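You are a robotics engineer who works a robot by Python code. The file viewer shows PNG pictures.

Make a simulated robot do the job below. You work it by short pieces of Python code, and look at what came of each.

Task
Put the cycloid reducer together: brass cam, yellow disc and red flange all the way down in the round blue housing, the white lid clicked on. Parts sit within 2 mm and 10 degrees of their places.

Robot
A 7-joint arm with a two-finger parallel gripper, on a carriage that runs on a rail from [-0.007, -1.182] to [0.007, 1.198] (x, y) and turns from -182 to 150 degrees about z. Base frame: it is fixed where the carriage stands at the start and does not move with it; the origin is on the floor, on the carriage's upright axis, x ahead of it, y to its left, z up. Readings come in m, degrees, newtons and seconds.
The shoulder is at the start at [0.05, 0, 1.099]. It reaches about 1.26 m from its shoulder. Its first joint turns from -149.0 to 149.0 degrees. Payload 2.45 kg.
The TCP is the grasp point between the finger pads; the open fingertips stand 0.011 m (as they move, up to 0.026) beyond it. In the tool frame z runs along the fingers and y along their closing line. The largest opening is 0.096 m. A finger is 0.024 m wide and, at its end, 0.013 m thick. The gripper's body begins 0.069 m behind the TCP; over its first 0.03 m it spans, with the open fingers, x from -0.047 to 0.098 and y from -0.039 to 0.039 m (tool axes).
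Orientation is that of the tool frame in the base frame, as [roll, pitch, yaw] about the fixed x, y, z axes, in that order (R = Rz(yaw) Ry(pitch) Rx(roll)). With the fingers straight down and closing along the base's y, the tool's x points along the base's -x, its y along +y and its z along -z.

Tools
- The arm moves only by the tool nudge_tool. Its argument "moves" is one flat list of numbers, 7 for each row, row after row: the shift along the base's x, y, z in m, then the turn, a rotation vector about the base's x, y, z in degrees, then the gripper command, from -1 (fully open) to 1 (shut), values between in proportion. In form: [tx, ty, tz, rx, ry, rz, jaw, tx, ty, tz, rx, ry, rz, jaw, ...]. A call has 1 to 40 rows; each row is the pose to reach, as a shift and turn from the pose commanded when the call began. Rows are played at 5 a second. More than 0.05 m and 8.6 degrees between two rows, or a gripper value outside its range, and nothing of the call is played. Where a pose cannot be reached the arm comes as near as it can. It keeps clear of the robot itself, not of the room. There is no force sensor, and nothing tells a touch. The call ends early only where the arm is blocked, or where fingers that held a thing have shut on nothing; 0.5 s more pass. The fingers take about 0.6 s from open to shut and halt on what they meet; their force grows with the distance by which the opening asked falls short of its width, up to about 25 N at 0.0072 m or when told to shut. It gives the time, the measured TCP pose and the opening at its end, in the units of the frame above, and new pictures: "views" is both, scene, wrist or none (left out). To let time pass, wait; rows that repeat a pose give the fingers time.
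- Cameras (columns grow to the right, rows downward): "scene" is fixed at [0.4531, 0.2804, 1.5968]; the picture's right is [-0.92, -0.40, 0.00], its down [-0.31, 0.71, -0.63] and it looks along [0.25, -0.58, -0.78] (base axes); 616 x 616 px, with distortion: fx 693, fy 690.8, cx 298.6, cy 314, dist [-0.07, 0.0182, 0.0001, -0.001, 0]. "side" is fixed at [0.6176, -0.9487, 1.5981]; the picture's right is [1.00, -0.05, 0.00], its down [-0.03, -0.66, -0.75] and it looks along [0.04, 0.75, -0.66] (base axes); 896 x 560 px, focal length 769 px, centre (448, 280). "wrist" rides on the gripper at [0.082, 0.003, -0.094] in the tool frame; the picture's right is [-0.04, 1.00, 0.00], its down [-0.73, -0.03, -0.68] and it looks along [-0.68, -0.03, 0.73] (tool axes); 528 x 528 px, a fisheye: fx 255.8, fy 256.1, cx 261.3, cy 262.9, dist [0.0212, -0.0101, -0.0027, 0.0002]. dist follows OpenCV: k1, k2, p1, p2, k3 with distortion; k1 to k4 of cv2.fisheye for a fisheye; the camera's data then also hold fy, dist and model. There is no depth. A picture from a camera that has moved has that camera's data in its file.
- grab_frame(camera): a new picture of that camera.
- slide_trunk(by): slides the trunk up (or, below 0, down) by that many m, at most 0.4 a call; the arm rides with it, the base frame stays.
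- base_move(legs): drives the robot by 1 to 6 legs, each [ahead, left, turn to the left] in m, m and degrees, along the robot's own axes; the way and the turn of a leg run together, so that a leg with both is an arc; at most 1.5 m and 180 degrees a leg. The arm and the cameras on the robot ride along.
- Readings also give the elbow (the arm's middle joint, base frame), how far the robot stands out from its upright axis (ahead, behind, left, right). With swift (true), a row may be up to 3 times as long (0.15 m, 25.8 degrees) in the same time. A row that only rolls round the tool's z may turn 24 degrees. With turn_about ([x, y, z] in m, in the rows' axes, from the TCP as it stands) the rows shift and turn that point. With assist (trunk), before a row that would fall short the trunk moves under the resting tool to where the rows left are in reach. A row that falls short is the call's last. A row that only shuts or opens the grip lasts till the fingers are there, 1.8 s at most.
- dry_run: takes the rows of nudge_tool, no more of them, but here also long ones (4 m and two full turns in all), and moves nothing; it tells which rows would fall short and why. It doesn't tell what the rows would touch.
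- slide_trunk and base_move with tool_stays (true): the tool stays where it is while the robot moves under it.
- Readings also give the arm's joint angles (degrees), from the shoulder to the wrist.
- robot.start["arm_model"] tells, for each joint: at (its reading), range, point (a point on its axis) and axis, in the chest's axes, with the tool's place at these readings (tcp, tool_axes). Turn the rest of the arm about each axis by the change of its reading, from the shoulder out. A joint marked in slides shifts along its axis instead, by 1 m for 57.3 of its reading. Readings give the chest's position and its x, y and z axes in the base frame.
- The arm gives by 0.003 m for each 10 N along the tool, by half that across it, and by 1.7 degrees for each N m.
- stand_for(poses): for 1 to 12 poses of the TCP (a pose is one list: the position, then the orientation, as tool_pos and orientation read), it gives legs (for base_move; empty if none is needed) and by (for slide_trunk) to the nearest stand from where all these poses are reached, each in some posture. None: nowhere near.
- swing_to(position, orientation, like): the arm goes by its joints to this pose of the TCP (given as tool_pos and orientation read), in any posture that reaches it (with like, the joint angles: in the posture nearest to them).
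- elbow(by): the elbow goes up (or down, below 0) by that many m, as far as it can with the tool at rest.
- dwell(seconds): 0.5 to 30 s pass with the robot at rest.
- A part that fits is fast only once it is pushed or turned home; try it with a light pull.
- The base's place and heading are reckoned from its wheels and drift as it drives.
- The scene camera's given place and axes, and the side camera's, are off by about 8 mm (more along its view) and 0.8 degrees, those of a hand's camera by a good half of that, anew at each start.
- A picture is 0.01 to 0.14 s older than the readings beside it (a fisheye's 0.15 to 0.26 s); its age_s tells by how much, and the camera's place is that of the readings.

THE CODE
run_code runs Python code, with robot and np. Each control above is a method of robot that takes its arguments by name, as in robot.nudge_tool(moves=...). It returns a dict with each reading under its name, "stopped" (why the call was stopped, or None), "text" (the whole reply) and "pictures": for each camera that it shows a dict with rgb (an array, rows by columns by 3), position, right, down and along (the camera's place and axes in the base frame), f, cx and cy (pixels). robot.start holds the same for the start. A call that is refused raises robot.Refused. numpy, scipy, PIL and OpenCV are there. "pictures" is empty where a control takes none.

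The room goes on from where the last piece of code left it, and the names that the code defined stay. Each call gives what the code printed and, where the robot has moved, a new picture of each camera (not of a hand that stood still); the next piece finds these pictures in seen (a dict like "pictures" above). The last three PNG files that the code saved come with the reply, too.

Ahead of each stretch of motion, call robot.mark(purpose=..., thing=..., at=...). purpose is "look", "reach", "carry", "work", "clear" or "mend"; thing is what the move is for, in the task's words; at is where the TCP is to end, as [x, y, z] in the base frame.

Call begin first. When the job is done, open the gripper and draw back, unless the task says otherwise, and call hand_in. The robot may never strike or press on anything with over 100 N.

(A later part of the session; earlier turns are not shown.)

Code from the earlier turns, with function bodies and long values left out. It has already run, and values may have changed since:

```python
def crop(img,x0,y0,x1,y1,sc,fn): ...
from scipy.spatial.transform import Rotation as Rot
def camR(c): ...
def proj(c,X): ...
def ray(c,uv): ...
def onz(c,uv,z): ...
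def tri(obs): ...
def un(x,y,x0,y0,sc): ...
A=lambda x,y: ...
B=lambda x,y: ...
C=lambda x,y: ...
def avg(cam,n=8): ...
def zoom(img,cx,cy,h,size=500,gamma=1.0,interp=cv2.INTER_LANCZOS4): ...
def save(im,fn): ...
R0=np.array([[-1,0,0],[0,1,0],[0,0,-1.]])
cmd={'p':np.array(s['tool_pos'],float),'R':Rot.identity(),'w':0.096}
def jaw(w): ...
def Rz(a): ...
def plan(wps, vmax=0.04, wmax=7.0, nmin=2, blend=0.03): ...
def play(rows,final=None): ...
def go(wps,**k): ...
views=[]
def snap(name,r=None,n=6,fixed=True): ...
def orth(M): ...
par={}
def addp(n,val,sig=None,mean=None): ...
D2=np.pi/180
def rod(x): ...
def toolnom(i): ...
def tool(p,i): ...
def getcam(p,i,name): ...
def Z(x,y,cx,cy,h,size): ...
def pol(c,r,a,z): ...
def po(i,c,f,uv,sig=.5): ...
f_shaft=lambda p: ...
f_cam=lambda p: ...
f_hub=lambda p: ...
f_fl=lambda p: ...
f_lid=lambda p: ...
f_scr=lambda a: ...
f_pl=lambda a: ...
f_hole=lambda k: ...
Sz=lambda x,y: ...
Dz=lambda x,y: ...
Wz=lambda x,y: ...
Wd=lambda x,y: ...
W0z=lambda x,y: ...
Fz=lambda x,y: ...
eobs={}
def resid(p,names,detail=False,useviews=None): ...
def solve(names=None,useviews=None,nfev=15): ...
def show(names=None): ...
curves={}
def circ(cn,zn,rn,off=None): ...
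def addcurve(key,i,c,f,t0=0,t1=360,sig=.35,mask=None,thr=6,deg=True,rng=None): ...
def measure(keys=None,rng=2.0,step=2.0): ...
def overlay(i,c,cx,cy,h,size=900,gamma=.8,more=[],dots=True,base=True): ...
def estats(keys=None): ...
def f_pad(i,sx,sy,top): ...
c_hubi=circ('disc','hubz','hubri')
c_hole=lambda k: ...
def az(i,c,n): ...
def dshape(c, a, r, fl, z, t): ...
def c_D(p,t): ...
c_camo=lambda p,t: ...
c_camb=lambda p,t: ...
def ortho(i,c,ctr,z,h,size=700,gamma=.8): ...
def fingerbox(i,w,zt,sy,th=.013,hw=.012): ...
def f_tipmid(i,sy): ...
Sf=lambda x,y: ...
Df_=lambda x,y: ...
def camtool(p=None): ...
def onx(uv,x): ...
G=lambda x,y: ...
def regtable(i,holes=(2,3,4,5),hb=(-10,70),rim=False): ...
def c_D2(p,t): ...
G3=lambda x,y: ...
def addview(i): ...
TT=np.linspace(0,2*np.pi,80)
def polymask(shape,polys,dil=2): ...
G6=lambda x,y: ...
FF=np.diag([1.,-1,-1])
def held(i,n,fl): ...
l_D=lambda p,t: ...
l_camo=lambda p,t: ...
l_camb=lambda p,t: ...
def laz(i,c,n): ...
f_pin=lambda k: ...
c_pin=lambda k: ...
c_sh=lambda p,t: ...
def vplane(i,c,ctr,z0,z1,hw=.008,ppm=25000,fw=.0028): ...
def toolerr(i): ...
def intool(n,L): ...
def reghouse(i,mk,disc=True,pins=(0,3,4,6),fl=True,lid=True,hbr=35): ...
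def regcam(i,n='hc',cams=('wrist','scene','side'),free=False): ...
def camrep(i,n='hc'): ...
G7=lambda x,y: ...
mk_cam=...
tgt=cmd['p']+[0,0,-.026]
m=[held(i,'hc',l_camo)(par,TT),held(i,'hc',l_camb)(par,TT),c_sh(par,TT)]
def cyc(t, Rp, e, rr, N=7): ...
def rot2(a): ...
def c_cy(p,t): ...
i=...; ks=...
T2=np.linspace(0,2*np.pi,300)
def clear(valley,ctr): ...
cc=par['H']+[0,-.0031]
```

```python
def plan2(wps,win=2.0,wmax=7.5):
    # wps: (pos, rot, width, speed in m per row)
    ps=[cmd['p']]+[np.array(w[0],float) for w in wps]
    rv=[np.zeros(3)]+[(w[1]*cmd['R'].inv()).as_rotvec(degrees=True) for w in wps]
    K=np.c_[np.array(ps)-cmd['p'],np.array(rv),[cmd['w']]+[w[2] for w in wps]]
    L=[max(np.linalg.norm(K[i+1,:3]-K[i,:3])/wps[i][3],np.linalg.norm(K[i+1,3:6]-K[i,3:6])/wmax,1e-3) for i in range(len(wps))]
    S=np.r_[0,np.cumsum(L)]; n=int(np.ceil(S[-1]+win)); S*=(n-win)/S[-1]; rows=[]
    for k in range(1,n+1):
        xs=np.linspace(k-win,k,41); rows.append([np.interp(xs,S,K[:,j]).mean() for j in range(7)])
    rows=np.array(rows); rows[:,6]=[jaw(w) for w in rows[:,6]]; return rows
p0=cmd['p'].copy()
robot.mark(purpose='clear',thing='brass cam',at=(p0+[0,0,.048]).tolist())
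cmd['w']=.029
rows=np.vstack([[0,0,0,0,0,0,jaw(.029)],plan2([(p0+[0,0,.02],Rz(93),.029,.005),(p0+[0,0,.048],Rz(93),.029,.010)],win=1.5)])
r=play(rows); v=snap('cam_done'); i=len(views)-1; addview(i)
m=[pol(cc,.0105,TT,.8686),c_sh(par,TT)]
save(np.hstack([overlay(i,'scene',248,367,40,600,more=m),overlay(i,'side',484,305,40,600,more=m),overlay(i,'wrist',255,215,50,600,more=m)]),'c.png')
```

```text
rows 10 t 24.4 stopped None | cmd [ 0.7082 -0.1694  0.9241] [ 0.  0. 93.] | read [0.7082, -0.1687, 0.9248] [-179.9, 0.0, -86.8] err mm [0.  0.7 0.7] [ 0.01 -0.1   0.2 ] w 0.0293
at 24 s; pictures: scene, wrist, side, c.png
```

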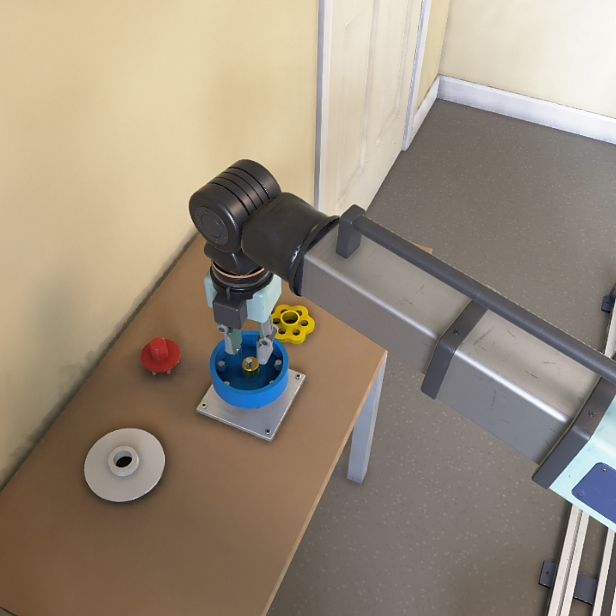

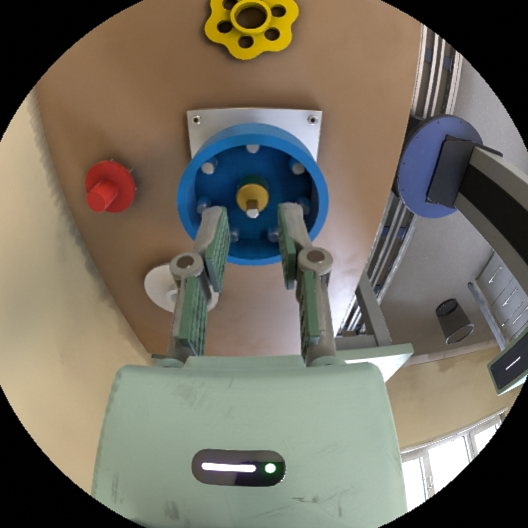

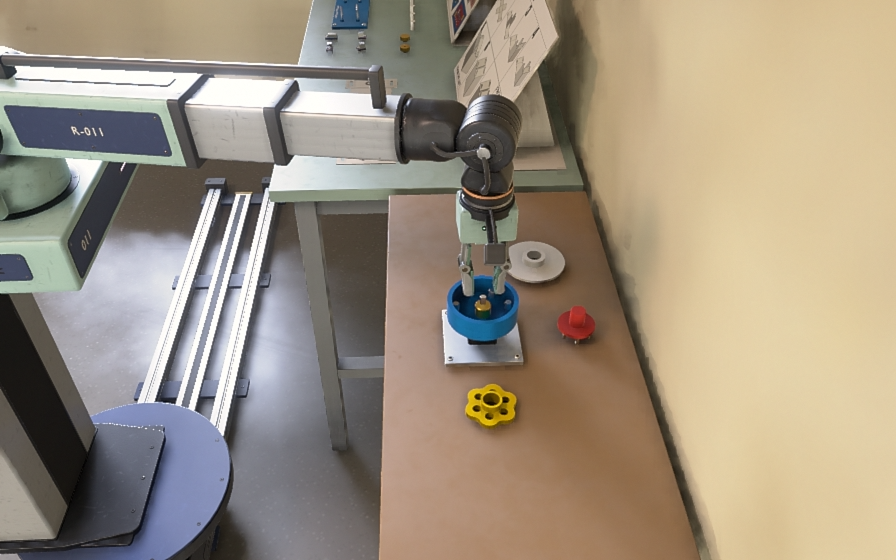

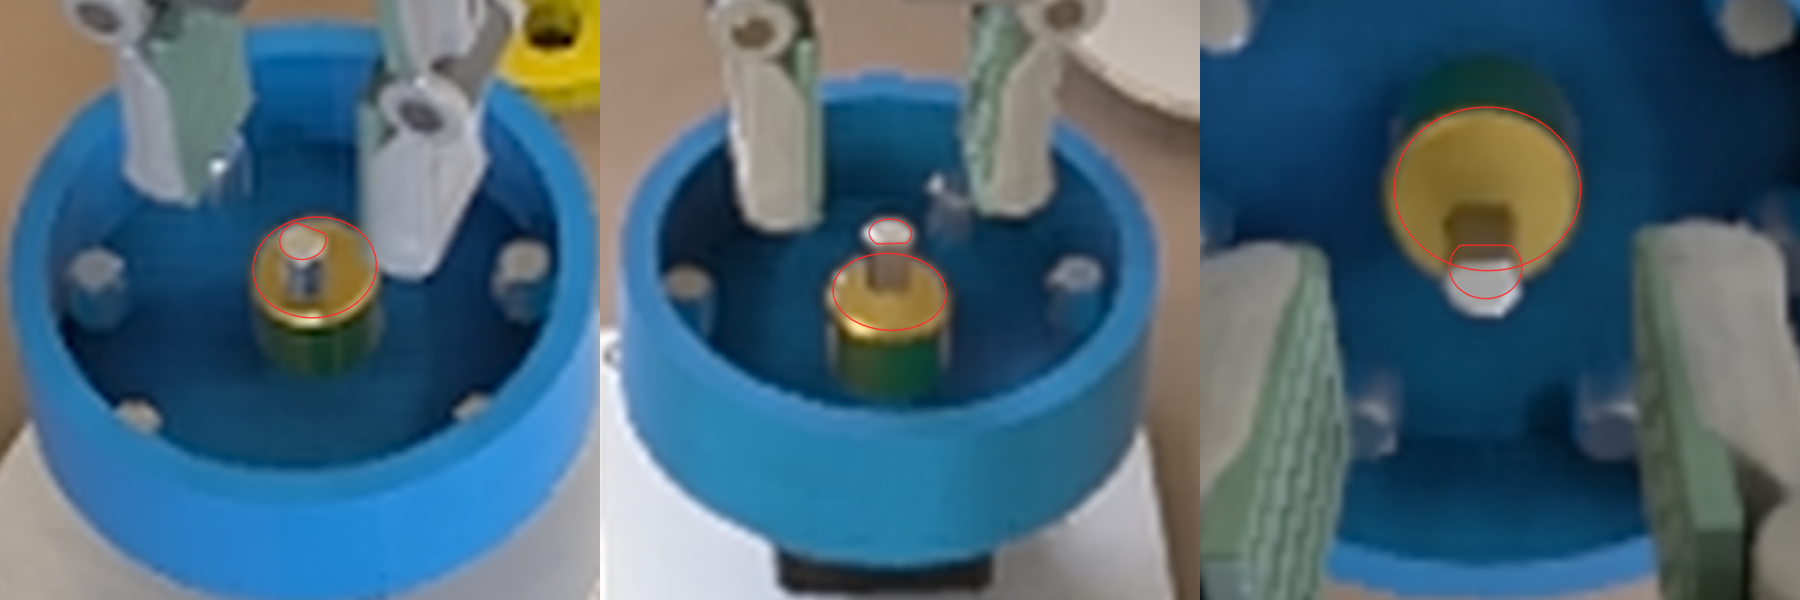

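```python
mk10=polymask((528,528),[[(203,207),(229,205),(232,240),(222,295),(210,360),(165,360),(168,258),(192,248)],[(277,203),(303,202),(310,245),(334,252),(338,360),(295,360),(282,290)]])
reghouse(10,mk10,pins=(4,6)); print(toolerr(10))
tgt=np.r_[par['disc'],.8337]; off=np.array([.0002,-.0005,.0006]); q=tgt-off
wps=[([q[0],-.262,.924],Rz(102),.056,.03),([q[0],q[1],.895],Rz(106),.056,.022),([q[0],q[1],.862],Rz(106),.056,.014),(q,Rz(106),.052,.007)]
rows=plan2(wps); print(rows.round(4))
robot.mark(purpose='reach',thing='yellow disc',at=tgt.tolist())
r=play(rows); v=snap('disc_pre'); i=len(views)-1; addview(i)
m=[c_cy(par,T2),c_hubi(par,TT)]
save(overlay(i,'wrist',255,240,90,1000,more=m),'a.png')
```

```text
(array([-0.00066558, -0.0002628 , -0.00262347]), array([-0.044821  , -0.00860693,  0.29150426]))
[[ 0.0002 -0.0074 -0.      0.      0.      0.7236  0.3506]
 [ 0.0007 -0.0291 -0.      0.      0.      2.8255  0.2192]
 [ 0.0015 -0.0581 -0.0001  0.      0.      5.651   0.0426]
 [ 0.0021 -0.085  -0.0025  0.      0.      8.3145 -0.1036]
 [ 0.0023 -0.1058 -0.0114  0.      0.     10.5243 -0.1648]
 [ 0.0023 -0.1203 -0.0249  0.      0.     12.1825 -0.1667]
 [ 0.0023 -0.1269 -0.0385  0.      0.     12.9488 -0.1667]
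 [ 0.0023 -0.1274 -0.0519  0.      0.     13.     -0.1663]
 [ 0.0023 -0.1274 -0.0629  0.      0.     13.     -0.1588]
 [ 0.0023 -0.1274 -0.0707  0.      0.     13.     -0.142 ]
 [ 0.0023 -0.1274 -0.0775  0.      0.     13.     -0.1225]
 [ 0.0023 -0.1274 -0.0842  0.      0.     13.     -0.1029]
 [ 0.0023 -0.1274 -0.0893  0.      0.     13.     -0.0883]
 [ 0.0023 -0.1274 -0.091   0.      0.     13.     -0.0833]]
rows 14 t 27.4 stopped None | cmd [ 0.7105 -0.2968  0.8331] [  0.   0. 106.] | read [0.7096, -0.2955, 0.8338] [-179.8, 0.1, -74.1] err mm [-0.9  1.3  0.7] [ 0.15 -0.16 -0.1 ] w 0.0525
at 27 s; pictures: scene, wrist, side, a.png
```

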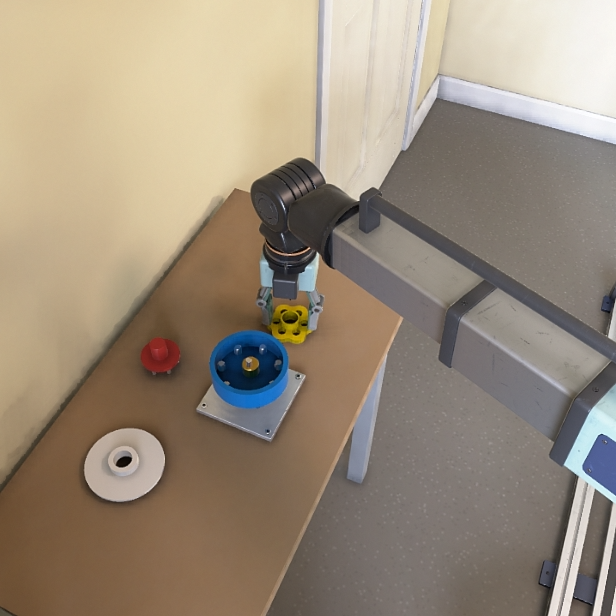

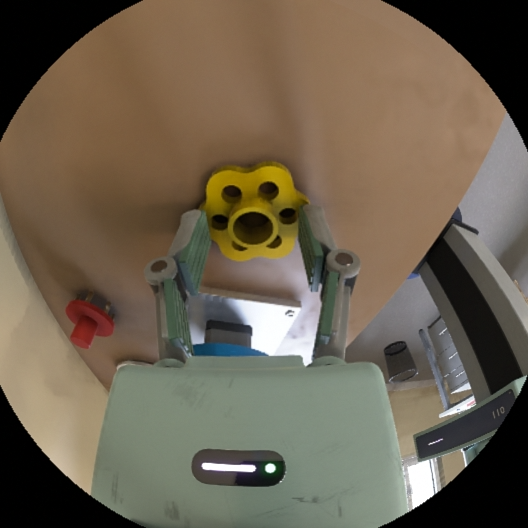

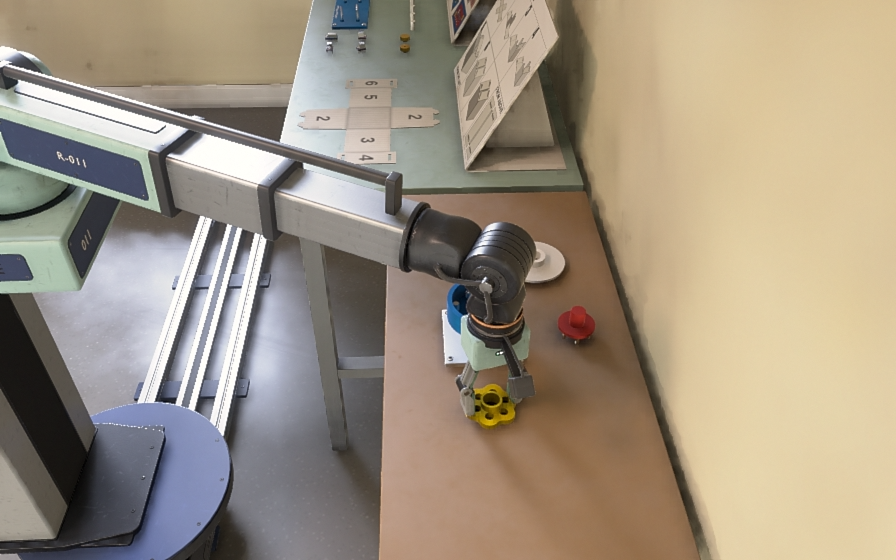

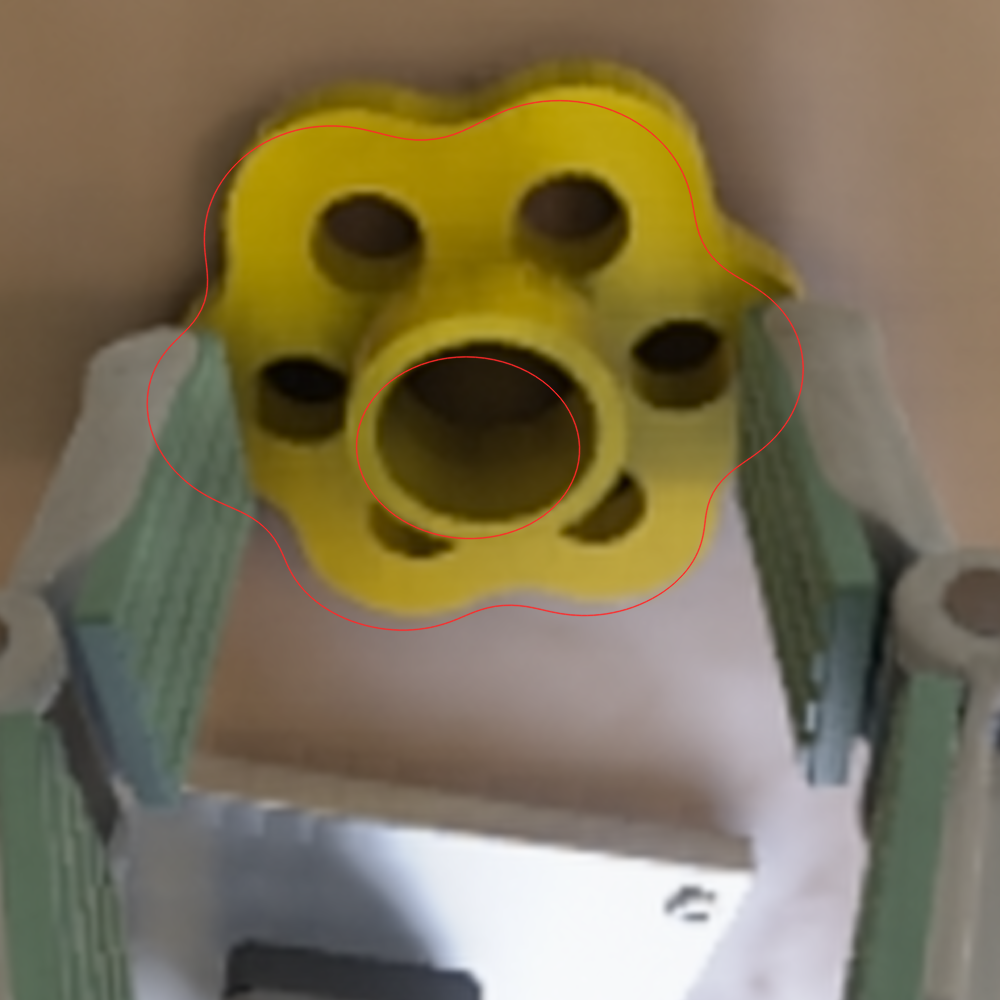

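```python
i=11; addp('v11',np.zeros(6),[.0015]*3+[.2*D2]*3)
G11=lambda x,y:Z(x,y,255,240,90,1000)
po(11,'wrist',f_hub,G11(486,435),1.5); solve(['v11'],useviews=[11])
addcurve('hubi',i,'wrist',c_hubi)
for k in(0,3,4,5): addcurve('hole%d'%k,i,'wrist',c_hole(k))
a=az(i,'wrist','disc')-(par['disca'][0]+par['cy'][2])/D2; addcurve('cy',i,'wrist',c_cy,a+125,a+235)
a=az(i,'wrist','fl'); addcurve('flp1',i,'wrist',circ('fl','flpz','flpr'),a+90,a+135); addcurve('flp2',i,'wrist',circ('fl','flpz','flpr'),a+225,a+270)
ks=[k for k in curves if k[1]==i]
for rg in(4,2,1.25): measure(ks,rng=rg); solve(['v11'],useviews=[11])
estats(ks); show(['v11']); print(toolerr(11)); t,Rt=tool(par,11); print('hub in tool',Rt.T@(f_hub(par)-t)*1e3)
save(overlay(i,'wrist',255,240,90,1000),'a.png')
m=[fingerbox(11,.0525,.0238,sy) for sy in(-1,1)]+[c_hubi(par,TT),c_cy(par,T2)]
save(np.hstack([overlay(i,'scene',290,315,44,700,more=m),overlay(i,'side',492,400,50,700,more=m)]),'c.png')
```

```text
('hubi', 11, 'wrist') 57 mean 0.07 sd 0.13
('hole0', 11, 'wrist') 22 mean 0.04 sd 0.33
('hole3', 11, 'wrist') 25 mean 0.01 sd 0.37
('hole4', 11, 'wrist') 30 mean 0.30 sd 0.31
('hole5', 11, 'wrist') 28 mean 0.25 sd 0.31
('cy', 11, 'wrist') 48 mean -0.08 sd 0.17
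('flp1', 11, 'wrist') 6 mean -0.05 sd 0.08
('flp2', 11, 'wrist') 5 mean -0.11 sd 0.17
v11 [ 1.61  1.19  1.35  7.45 -0.46  1.04] +- [0.05 0.08 0.16 1.62 1.25 0.85]
(array([ 0.00018127, -0.00048623,  0.00227847]), array([ 0.4477512 , -0.03537646, -0.0752673 ]))
hub in tool [ 0.16081624  0.0389632  19.39539558]
at 27 s; pictures: a.png, c.png
```

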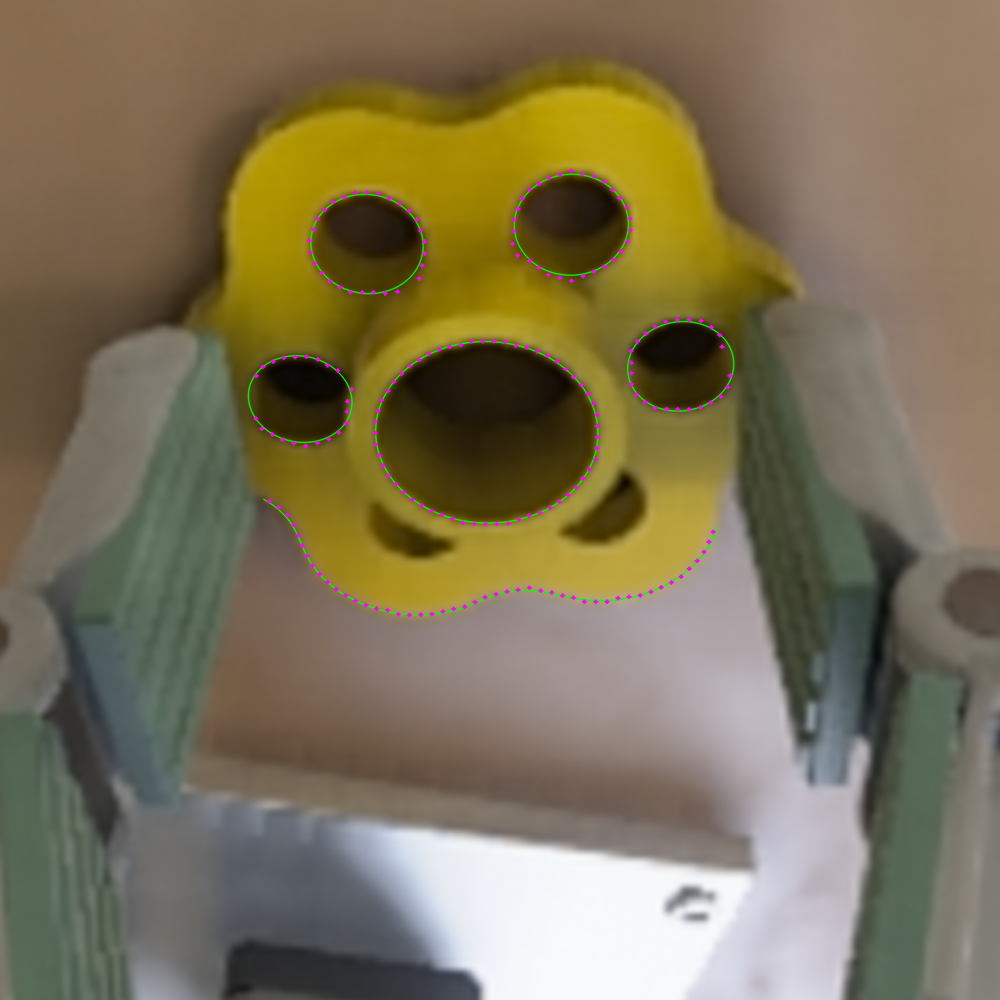

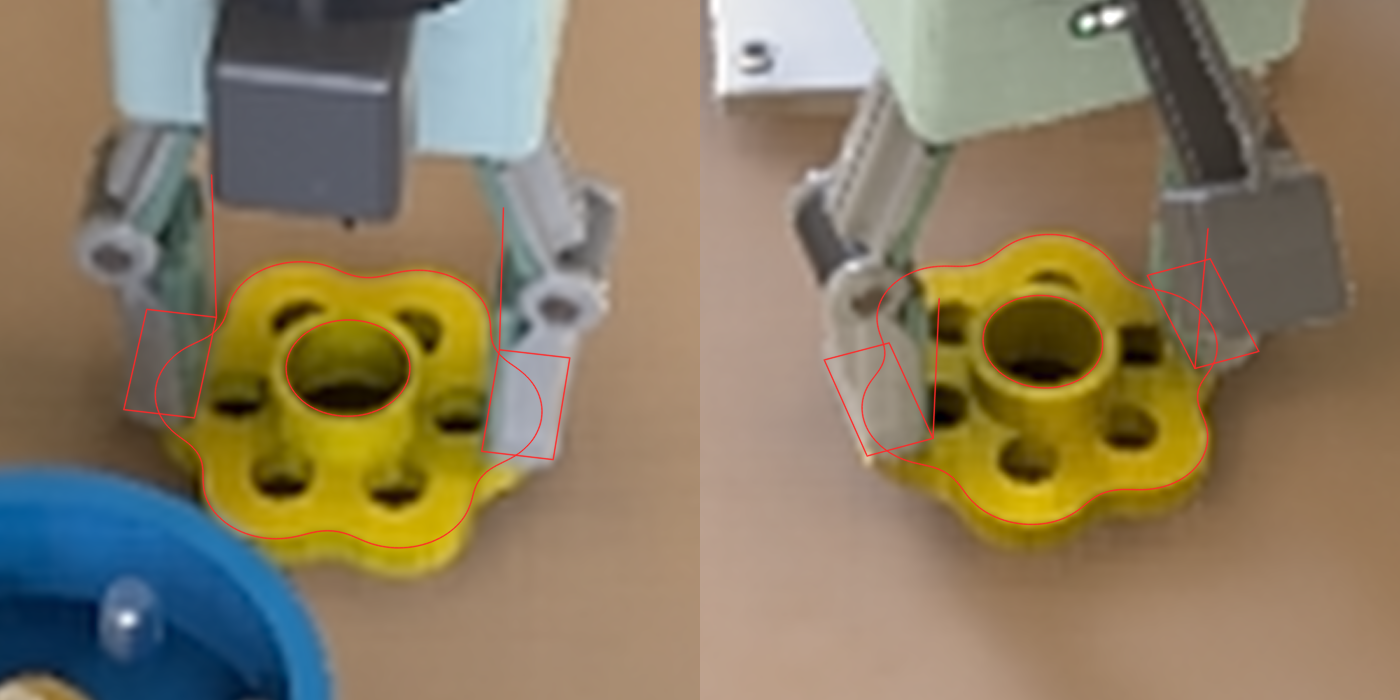

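```python
r=play([[0,0,-.0012,0,0,0,jaw(.043)],[0,0,-.0019,0,0,0,jaw(.034)],[0,0,-.0019,0,0,0,1]])
v=snap('disc_grip'); i=len(views)-1
def addview(i): addp('v%d'%i,np.zeros(6),[.0015]*3+[.2*D2]*3)
addview(i)
# held disc: local x toward the camera; lobes/holes at local angle k*60
l_hubi=lambda p,t:pol([0,0],p['hubri'][0],t,0)
l_hole=lambda k:(lambda p,t:pol(pol([0,0],p['holeC'][0],k*60*D2,0)[0],p['holer'][0],t,p['discz'][0]-p['hubz'][0]))
def l_cy(p,t): return np.c_[cyc(t,.0378,p['cy'][0],p['cy'][1])@rot2(30*D2).T,0*t+p['discz'][0]-p['hubz'][0]]
def l_cyb(p,t): return l_cy(p,t)-[0,0,.0085]
def heldinit(i,X,ang):
    t,Rt=tool(par,i); M=Rt.T@Rz(ang).as_matrix()@FF; return np.r_[Rt.T@(X-t),Rot.from_matrix(M).as_rotvec()]
addp('hd',heldinit(11,f_hub(par),par['disca'][0]/D2+240)-[0,0,.0019,0,0,0],[.002]*3+[1*D2,1*D2,5*D2]); print(par['hd'])
mk_d=polymask((528,528),[[(203,207),(229,205),(233,240),(222,295),(210,360),(165,360),(168,258),(192,248)],[(277,203),(303,202),(310,245),(334,252),(338,360),(295,360),(282,290),(276,240)]])
def regdisc(i,n,cams=('wrist',),names=None):
    for c in cams:
        a=laz(i,c,n); mk=mk_d if c=='wrist' else None
        addcurve('hubi',i,c,held(i,n,l_hubi),sig=.25)
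        if c=='wrist':
            for k in(0,1): addcurve('hole%d'%k,i,c,held(i,n,l_hole(k)),mask=mk,sig=.45)
            addcurve('cy',i,c,held(i,n,l_cy),a-30+140,a-30+220,mask=mk)
        else:
            for k in((0,1) if c=='side' else (3,4)): addcurve('hole%d'%k,i,c,held(i,n,l_hole(k)),sig=.45)
    ks=[k for k in curves if k[1]==i]
    for rg in(2.5,1.25): measure(ks,rng=rg); solve(names or [n],useviews=[i])
    return ks
estats(regdisc(i,'hd')); show(['hd']); print(par['hd'][3:]/D2)
save(overlay(i,'wrist',255,230,80,1000,more=[held(i,'hd',l_cyb)(par,T2)]),'a.png')
```

```text
rows 3 t 28.4 stopped None | cmd [ 0.7105 -0.2968  0.8312] [  0.   0. 106.] | read [0.711, -0.2953, 0.8343] [-179.9, 0.0, -74.1] err mm [0.5 1.5 3.1] [ 0.03 -0.1  -0.1 ] w 0.0282
[ 0.00016082  0.00003896  0.0174954  -0.00094098  0.0078576   0.47650603]
('hubi', 12, 'wrist') 56 mean 0.04 sd 0.19
('hole0', 12, 'wrist') 27 mean 0.22 sd 0.23
('hole1', 12, 'wrist') 22 mean 0.11 sd 0.30
('cy', 12, 'wrist') 22 mean -0.06 sd 0.19
hd [  0.37  -0.09  17.65   3.34   5.68 475.06] +- [0.13 0.03 0.21 5.39 2.7  3.63]
[ 0.19148939  0.32522486 27.21910763]
at 28 s; pictures: scene, wrist, side, a.png
```

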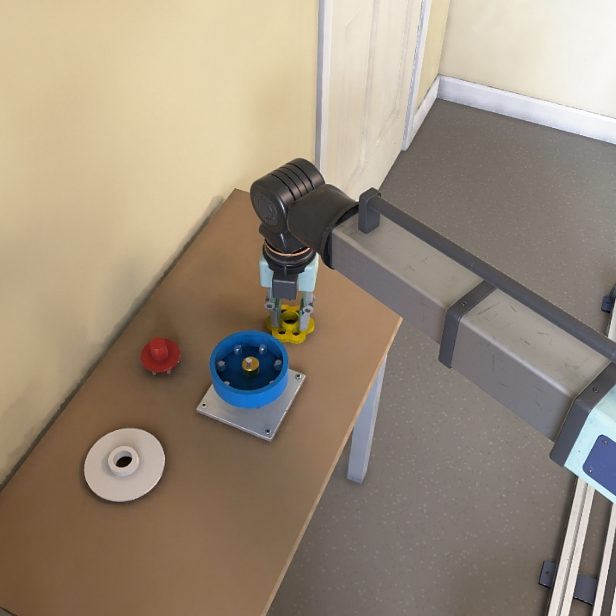

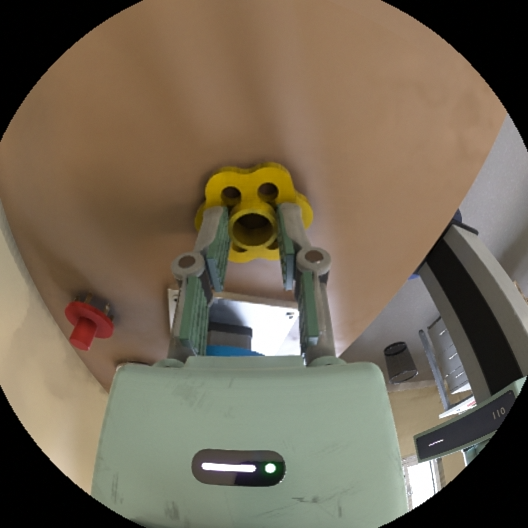

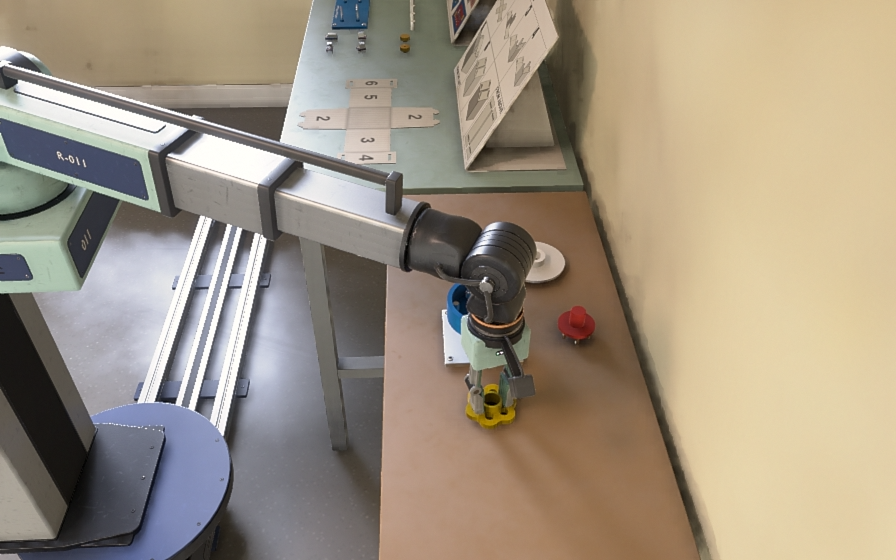

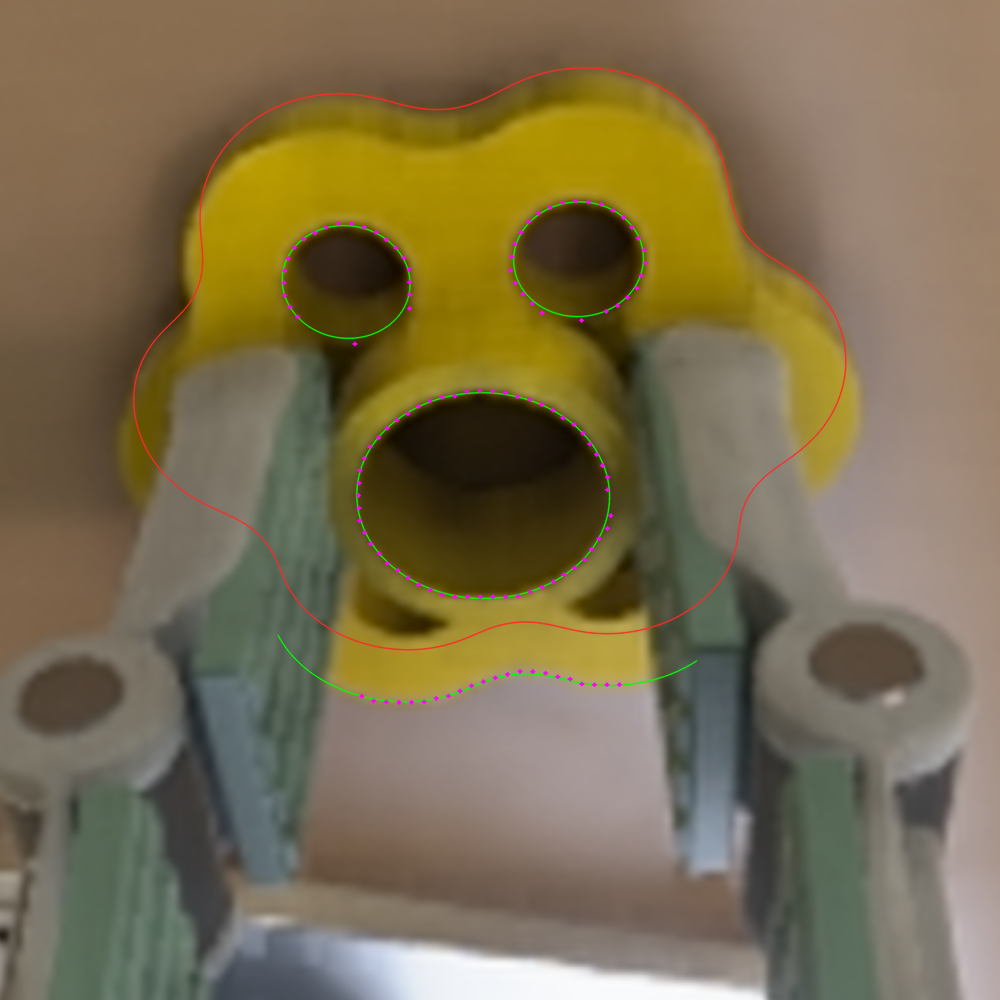

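```python
p0=cmd['p'].copy(); yaw=86.9; cc=par['H']+[0,-.0031]
db=intool('hd',[0,0,-.018]); tgt=np.r_[cc,.885]-Rz(yaw).as_matrix()@R0@db; q=tgt-[0,-.0008,.0016]
wps=[(p0+[0,0,.012],Rz(106),0,.010),([p0[0],p0[1]+.005,.925],Rz(99),0,.025),([p0[0],-.265,.945],Rz(95),0,.025),([q[0],q[1]-.015,.945],Rz(yaw),0,.025),([q[0],q[1],.937],Rz(yaw),0,.012),(q,Rz(yaw),0,.006)]
robot.mark(purpose='carry',thing='yellow disc',at=tgt.tolist())
r=play(plan2(wps)); v=snap('disc_over'); i=len(views)-1; addview(i)
Gd=lambda x,y:Z(x,y,255,230,80,1000)
mk_disc=mk_d|polymask((528,528),[proj(getcam(par,12,'wrist'),held(12,'hd',f)(par,T2)) for f in(l_cy,l_cyb)],dil=3)
reghouse(i,mk_disc,disc=False,pins=())
addp('hd13',par['hd'],[.002]*3+[2*D2,2*D2,5*D2]); regdisc(i,'hd13'); ks=regdisc(i,'hd13',('scene','side'),['hd13','v13']); estats(ks); show(['hd','hd13']); print(toolerr(i))
def discrep(i,n):
    t,Rt=tool(par,i)
    for nm,z in(('top',0),('bottom',-.018)): print('bore',nm,'- cam centre on floor, mm',((t+Rt@intool(n,[0,0,z])-np.r_[cc,.8507])*1e3).round(2))
    d=Rt@rod(par[n][3:])@[1,0,0]; print('lobe dir',np.degrees(np.arctan2(d[1],d[0]))%360)
discrep(i,'hd13')
save(overlay(i,'wrist',255,210,95,1100),'a.png')
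save(np.hstack([overlay(i,'scene',248,360,44,700),overlay(i,'side',484,298,44,700)]),'c.png')
```

```text
rows 16 t 32.0 stopped None | cmd [ 0.7081 -0.169   0.919 ] [ 0.   0.  86.9] | read [0.7094, -0.1675, 0.92] [179.9, 0.0, -93.2] err mm [1.3 1.5 1. ] [ 0.01  0.1  -0.1 ] w 0.0282
('Hi', 13, 'wrist') 52 mean 0.01 sd 0.26
('Ho', 13, 'wrist') 55 mean -0.02 sd 0.19
('Hb', 13, 'wrist') 44 mean -0.03 sd 0.12
('flp1', 13, 'wrist') 8 mean -0.20 sd 0.10
('flp2', 13, 'wrist') 8 mean -0.07 sd 0.11
('lid', 13, 'wrist') 20 mean -0.02 sd 0.14
('hubi', 13, 'wrist') 49 mean 0.03 sd 0.17
('hole0', 13, 'wrist') 23 mean 0.20 sd 0.19
('hole1', 13, 'wrist') 21 mean 0.11 sd 0.27
('cy', 13, 'wrist') 22 mean -0.04 sd 0.20
('hubi', 13, 'scene') 15 mean -0.23 sd 0.48
('hole3', 13, 'scene') 11 mean 0.31 sd 0.34
('hole4', 13, 'scene') 12 mean 0.38 sd 0.47
('hubi', 13, 'side') 19 mean -0.21 sd 0.42
('hole0', 13, 'side') 11 mean -0.09 sd 0.36
('hole1', 13, 'side') 9 mean 0.01 sd 0.35
hd [  0.37  -0.09  17.65   3.34   5.68 475.06] +- [0.13 0.03 0.21 5.39 2.7  3.63]
hd13 [ -0.03  -0.12  18.4   -4.39  -2.68 471.82] +- [0.06 0.03 0.1  4.92 2.2  3.22]
(array([ 0.00106601, -0.00108058,  0.00147233]), array([ 0.11245481,  0.15640724, -0.0275566 ]))
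bore top - cam centre on floor, mm [ 1.04  0.27 51.42]
bore bottom - cam centre on floor, mm [ 0.93  0.37 33.42]
lobe dir 239.83852818693995
at 32 s; pictures: scene, wrist, side, a.png, c.png
```

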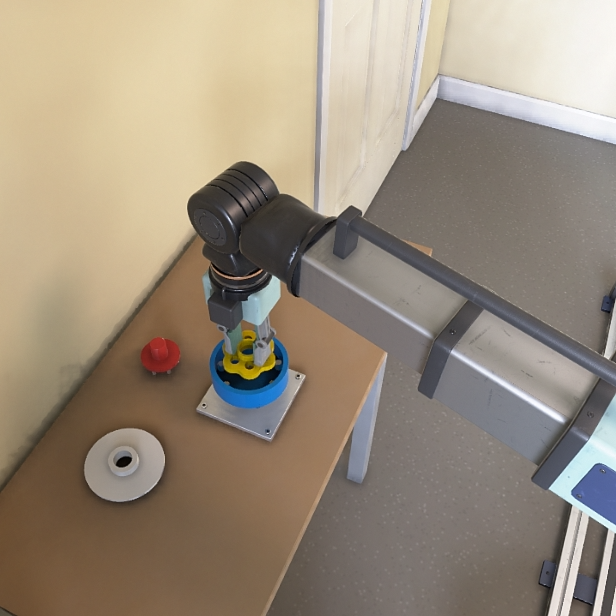

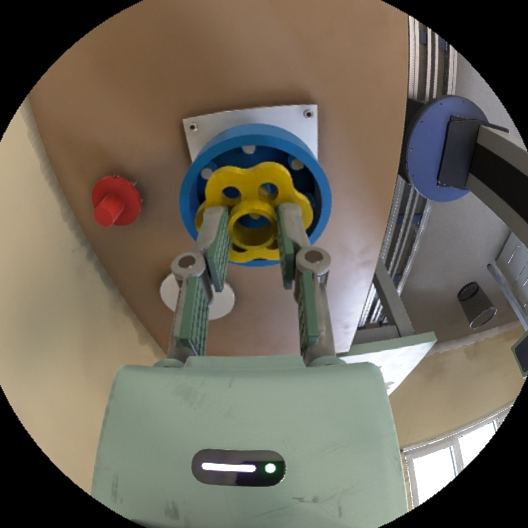

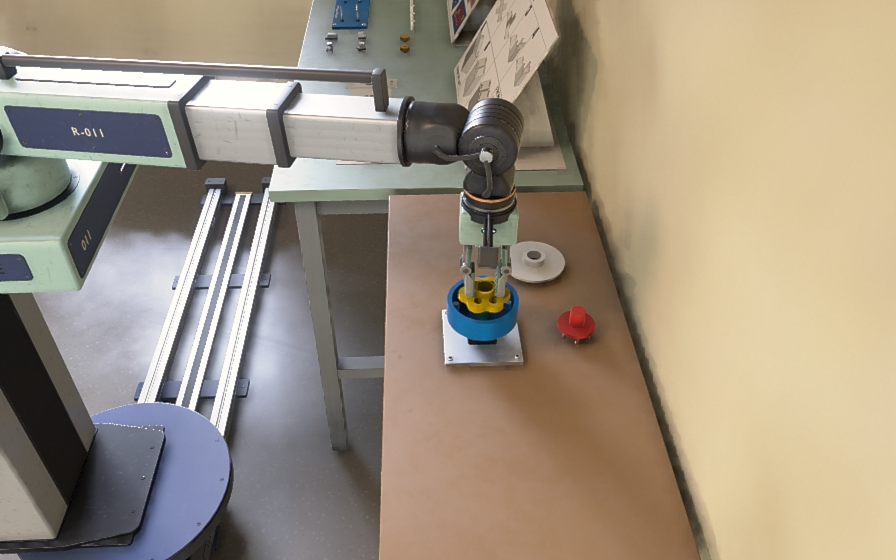

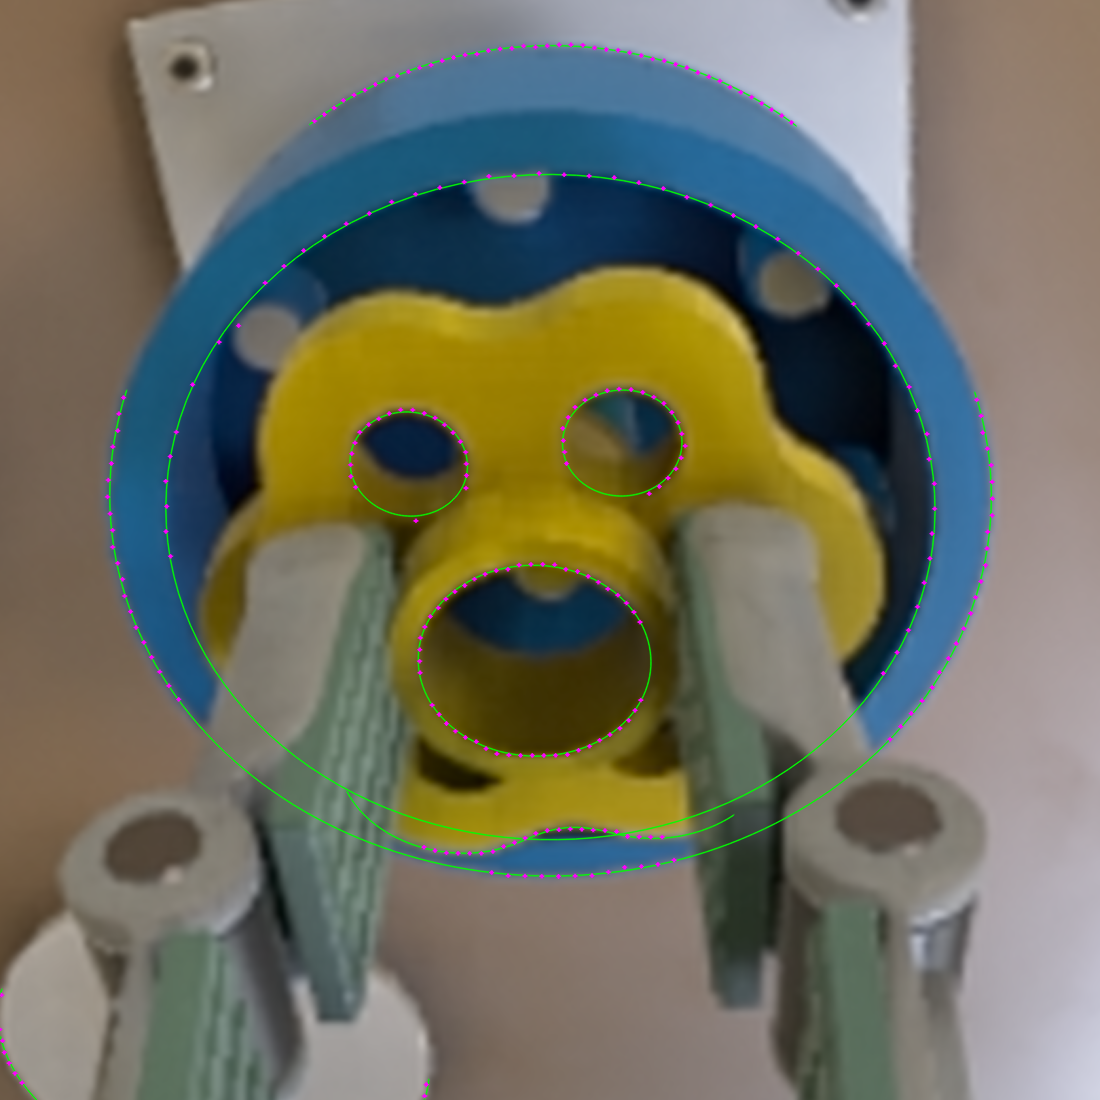

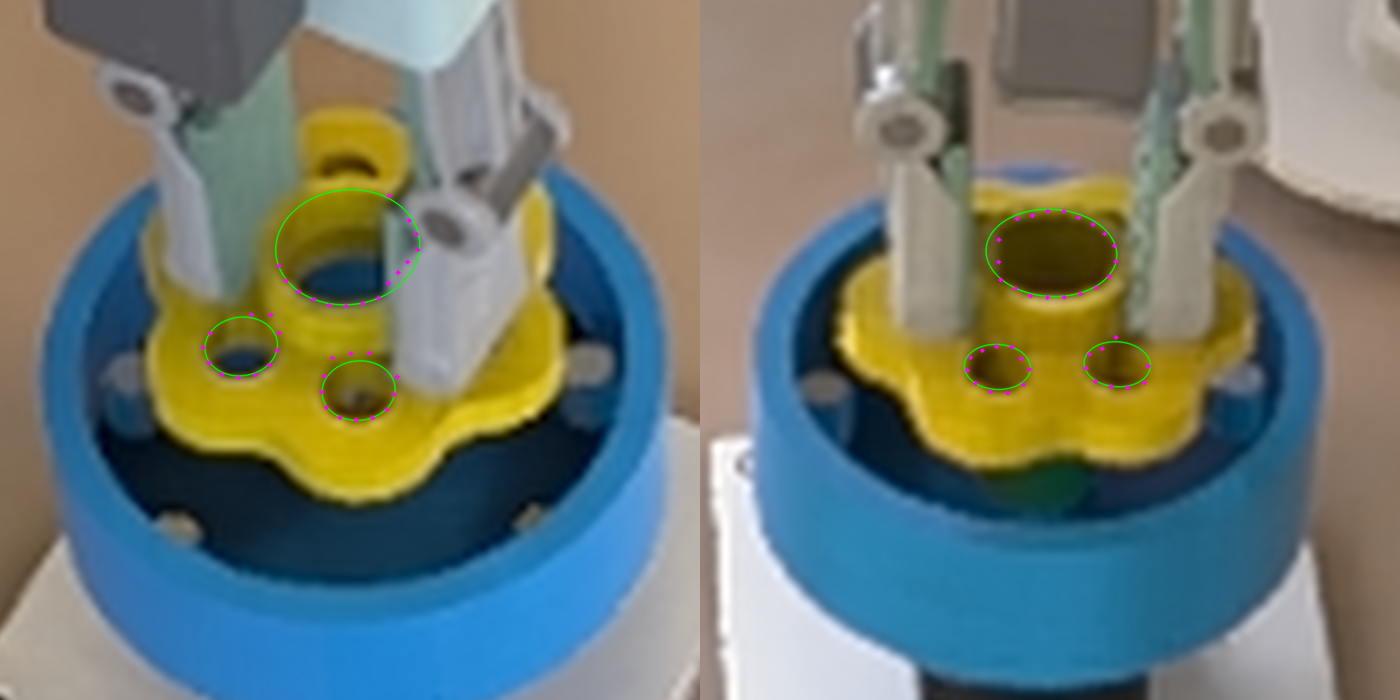

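```python
def dropc(cond):
    for k in [k for k in curves if cond(k)]: curves.pop(k); eobs.pop(k,None)
dropc(lambda k:k[1]==13 and k[2]!='wrist'); solve(['hd13','v13'],useviews=[13]); discrep(13,'hd13')
tgt=cmd['p']+[-.0009,0,-.012]
robot.mark(purpose='carry',thing='yellow disc',at=tgt.tolist())
r=play(plan2([(tgt,cmd['R'],0,.004)],win=1.5)); v=snap('disc_low'); i=len(views)-1; addview(i)
def discview(i):
    reghouse(i,mk_disc,disc=False,pins=()); n='hd%d'%i
    addp(n,par['hd'],[.002]*3+[2*D2,2*D2,5*D2]); regdisc(i,n); show(['hd',n]); print(toolerr(i)); discrep(i,n)
    save(overlay(i,'wrist',255,220,100,1100),'a.png')
    m=[held(i,n,l_cy)(par,T2),held(i,n,l_hubi)(par,TT)]
    save(np.hstack([overlay(i,'scene',248,365,44,700,more=m),overlay(i,'side',484,303,44,700,more=m)]),'c.png')
discview(i)
```

```text
bore top - cam centre on floor, mm [ 0.9   0.13 51.89]
bore bottom - cam centre on floor, mm [ 0.88  0.14 33.89]
lobe dir 239.7713921988097
rows 5 t 33.4 stopped None | cmd [ 0.7072 -0.169   0.907 ] [ 0.   0.  86.9] | read [0.7076, -0.1679, 0.9065] [179.9, 0.0, -93.2] err mm [ 0.4  1.1 -0.5] [ 0.01  0.1  -0.1 ] w 0.0282
hd [  0.37  -0.09  17.65   3.34   5.68 475.06] +- [0.13 0.03 0.21 5.39 2.7  3.63]
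hd14 [  0.08  -0.1   18.19   1.97  -4.92 474.65] +- [0.14 0.03 0.21 5.73 2.79 3.76]
(array([-0.0005642 , -0.00076213,  0.00103837]), array([ 0.00244267,  0.10223597, -0.00799611]))
bore top - cam centre on floor, mm [-1.5   0.45 39.2 ]
bore bottom - cam centre on floor, mm [-1.47  0.52 21.2 ]
lobe dir 239.69619238981568
at 33 s; pictures: scene, wrist, side, a.png, c.png
```

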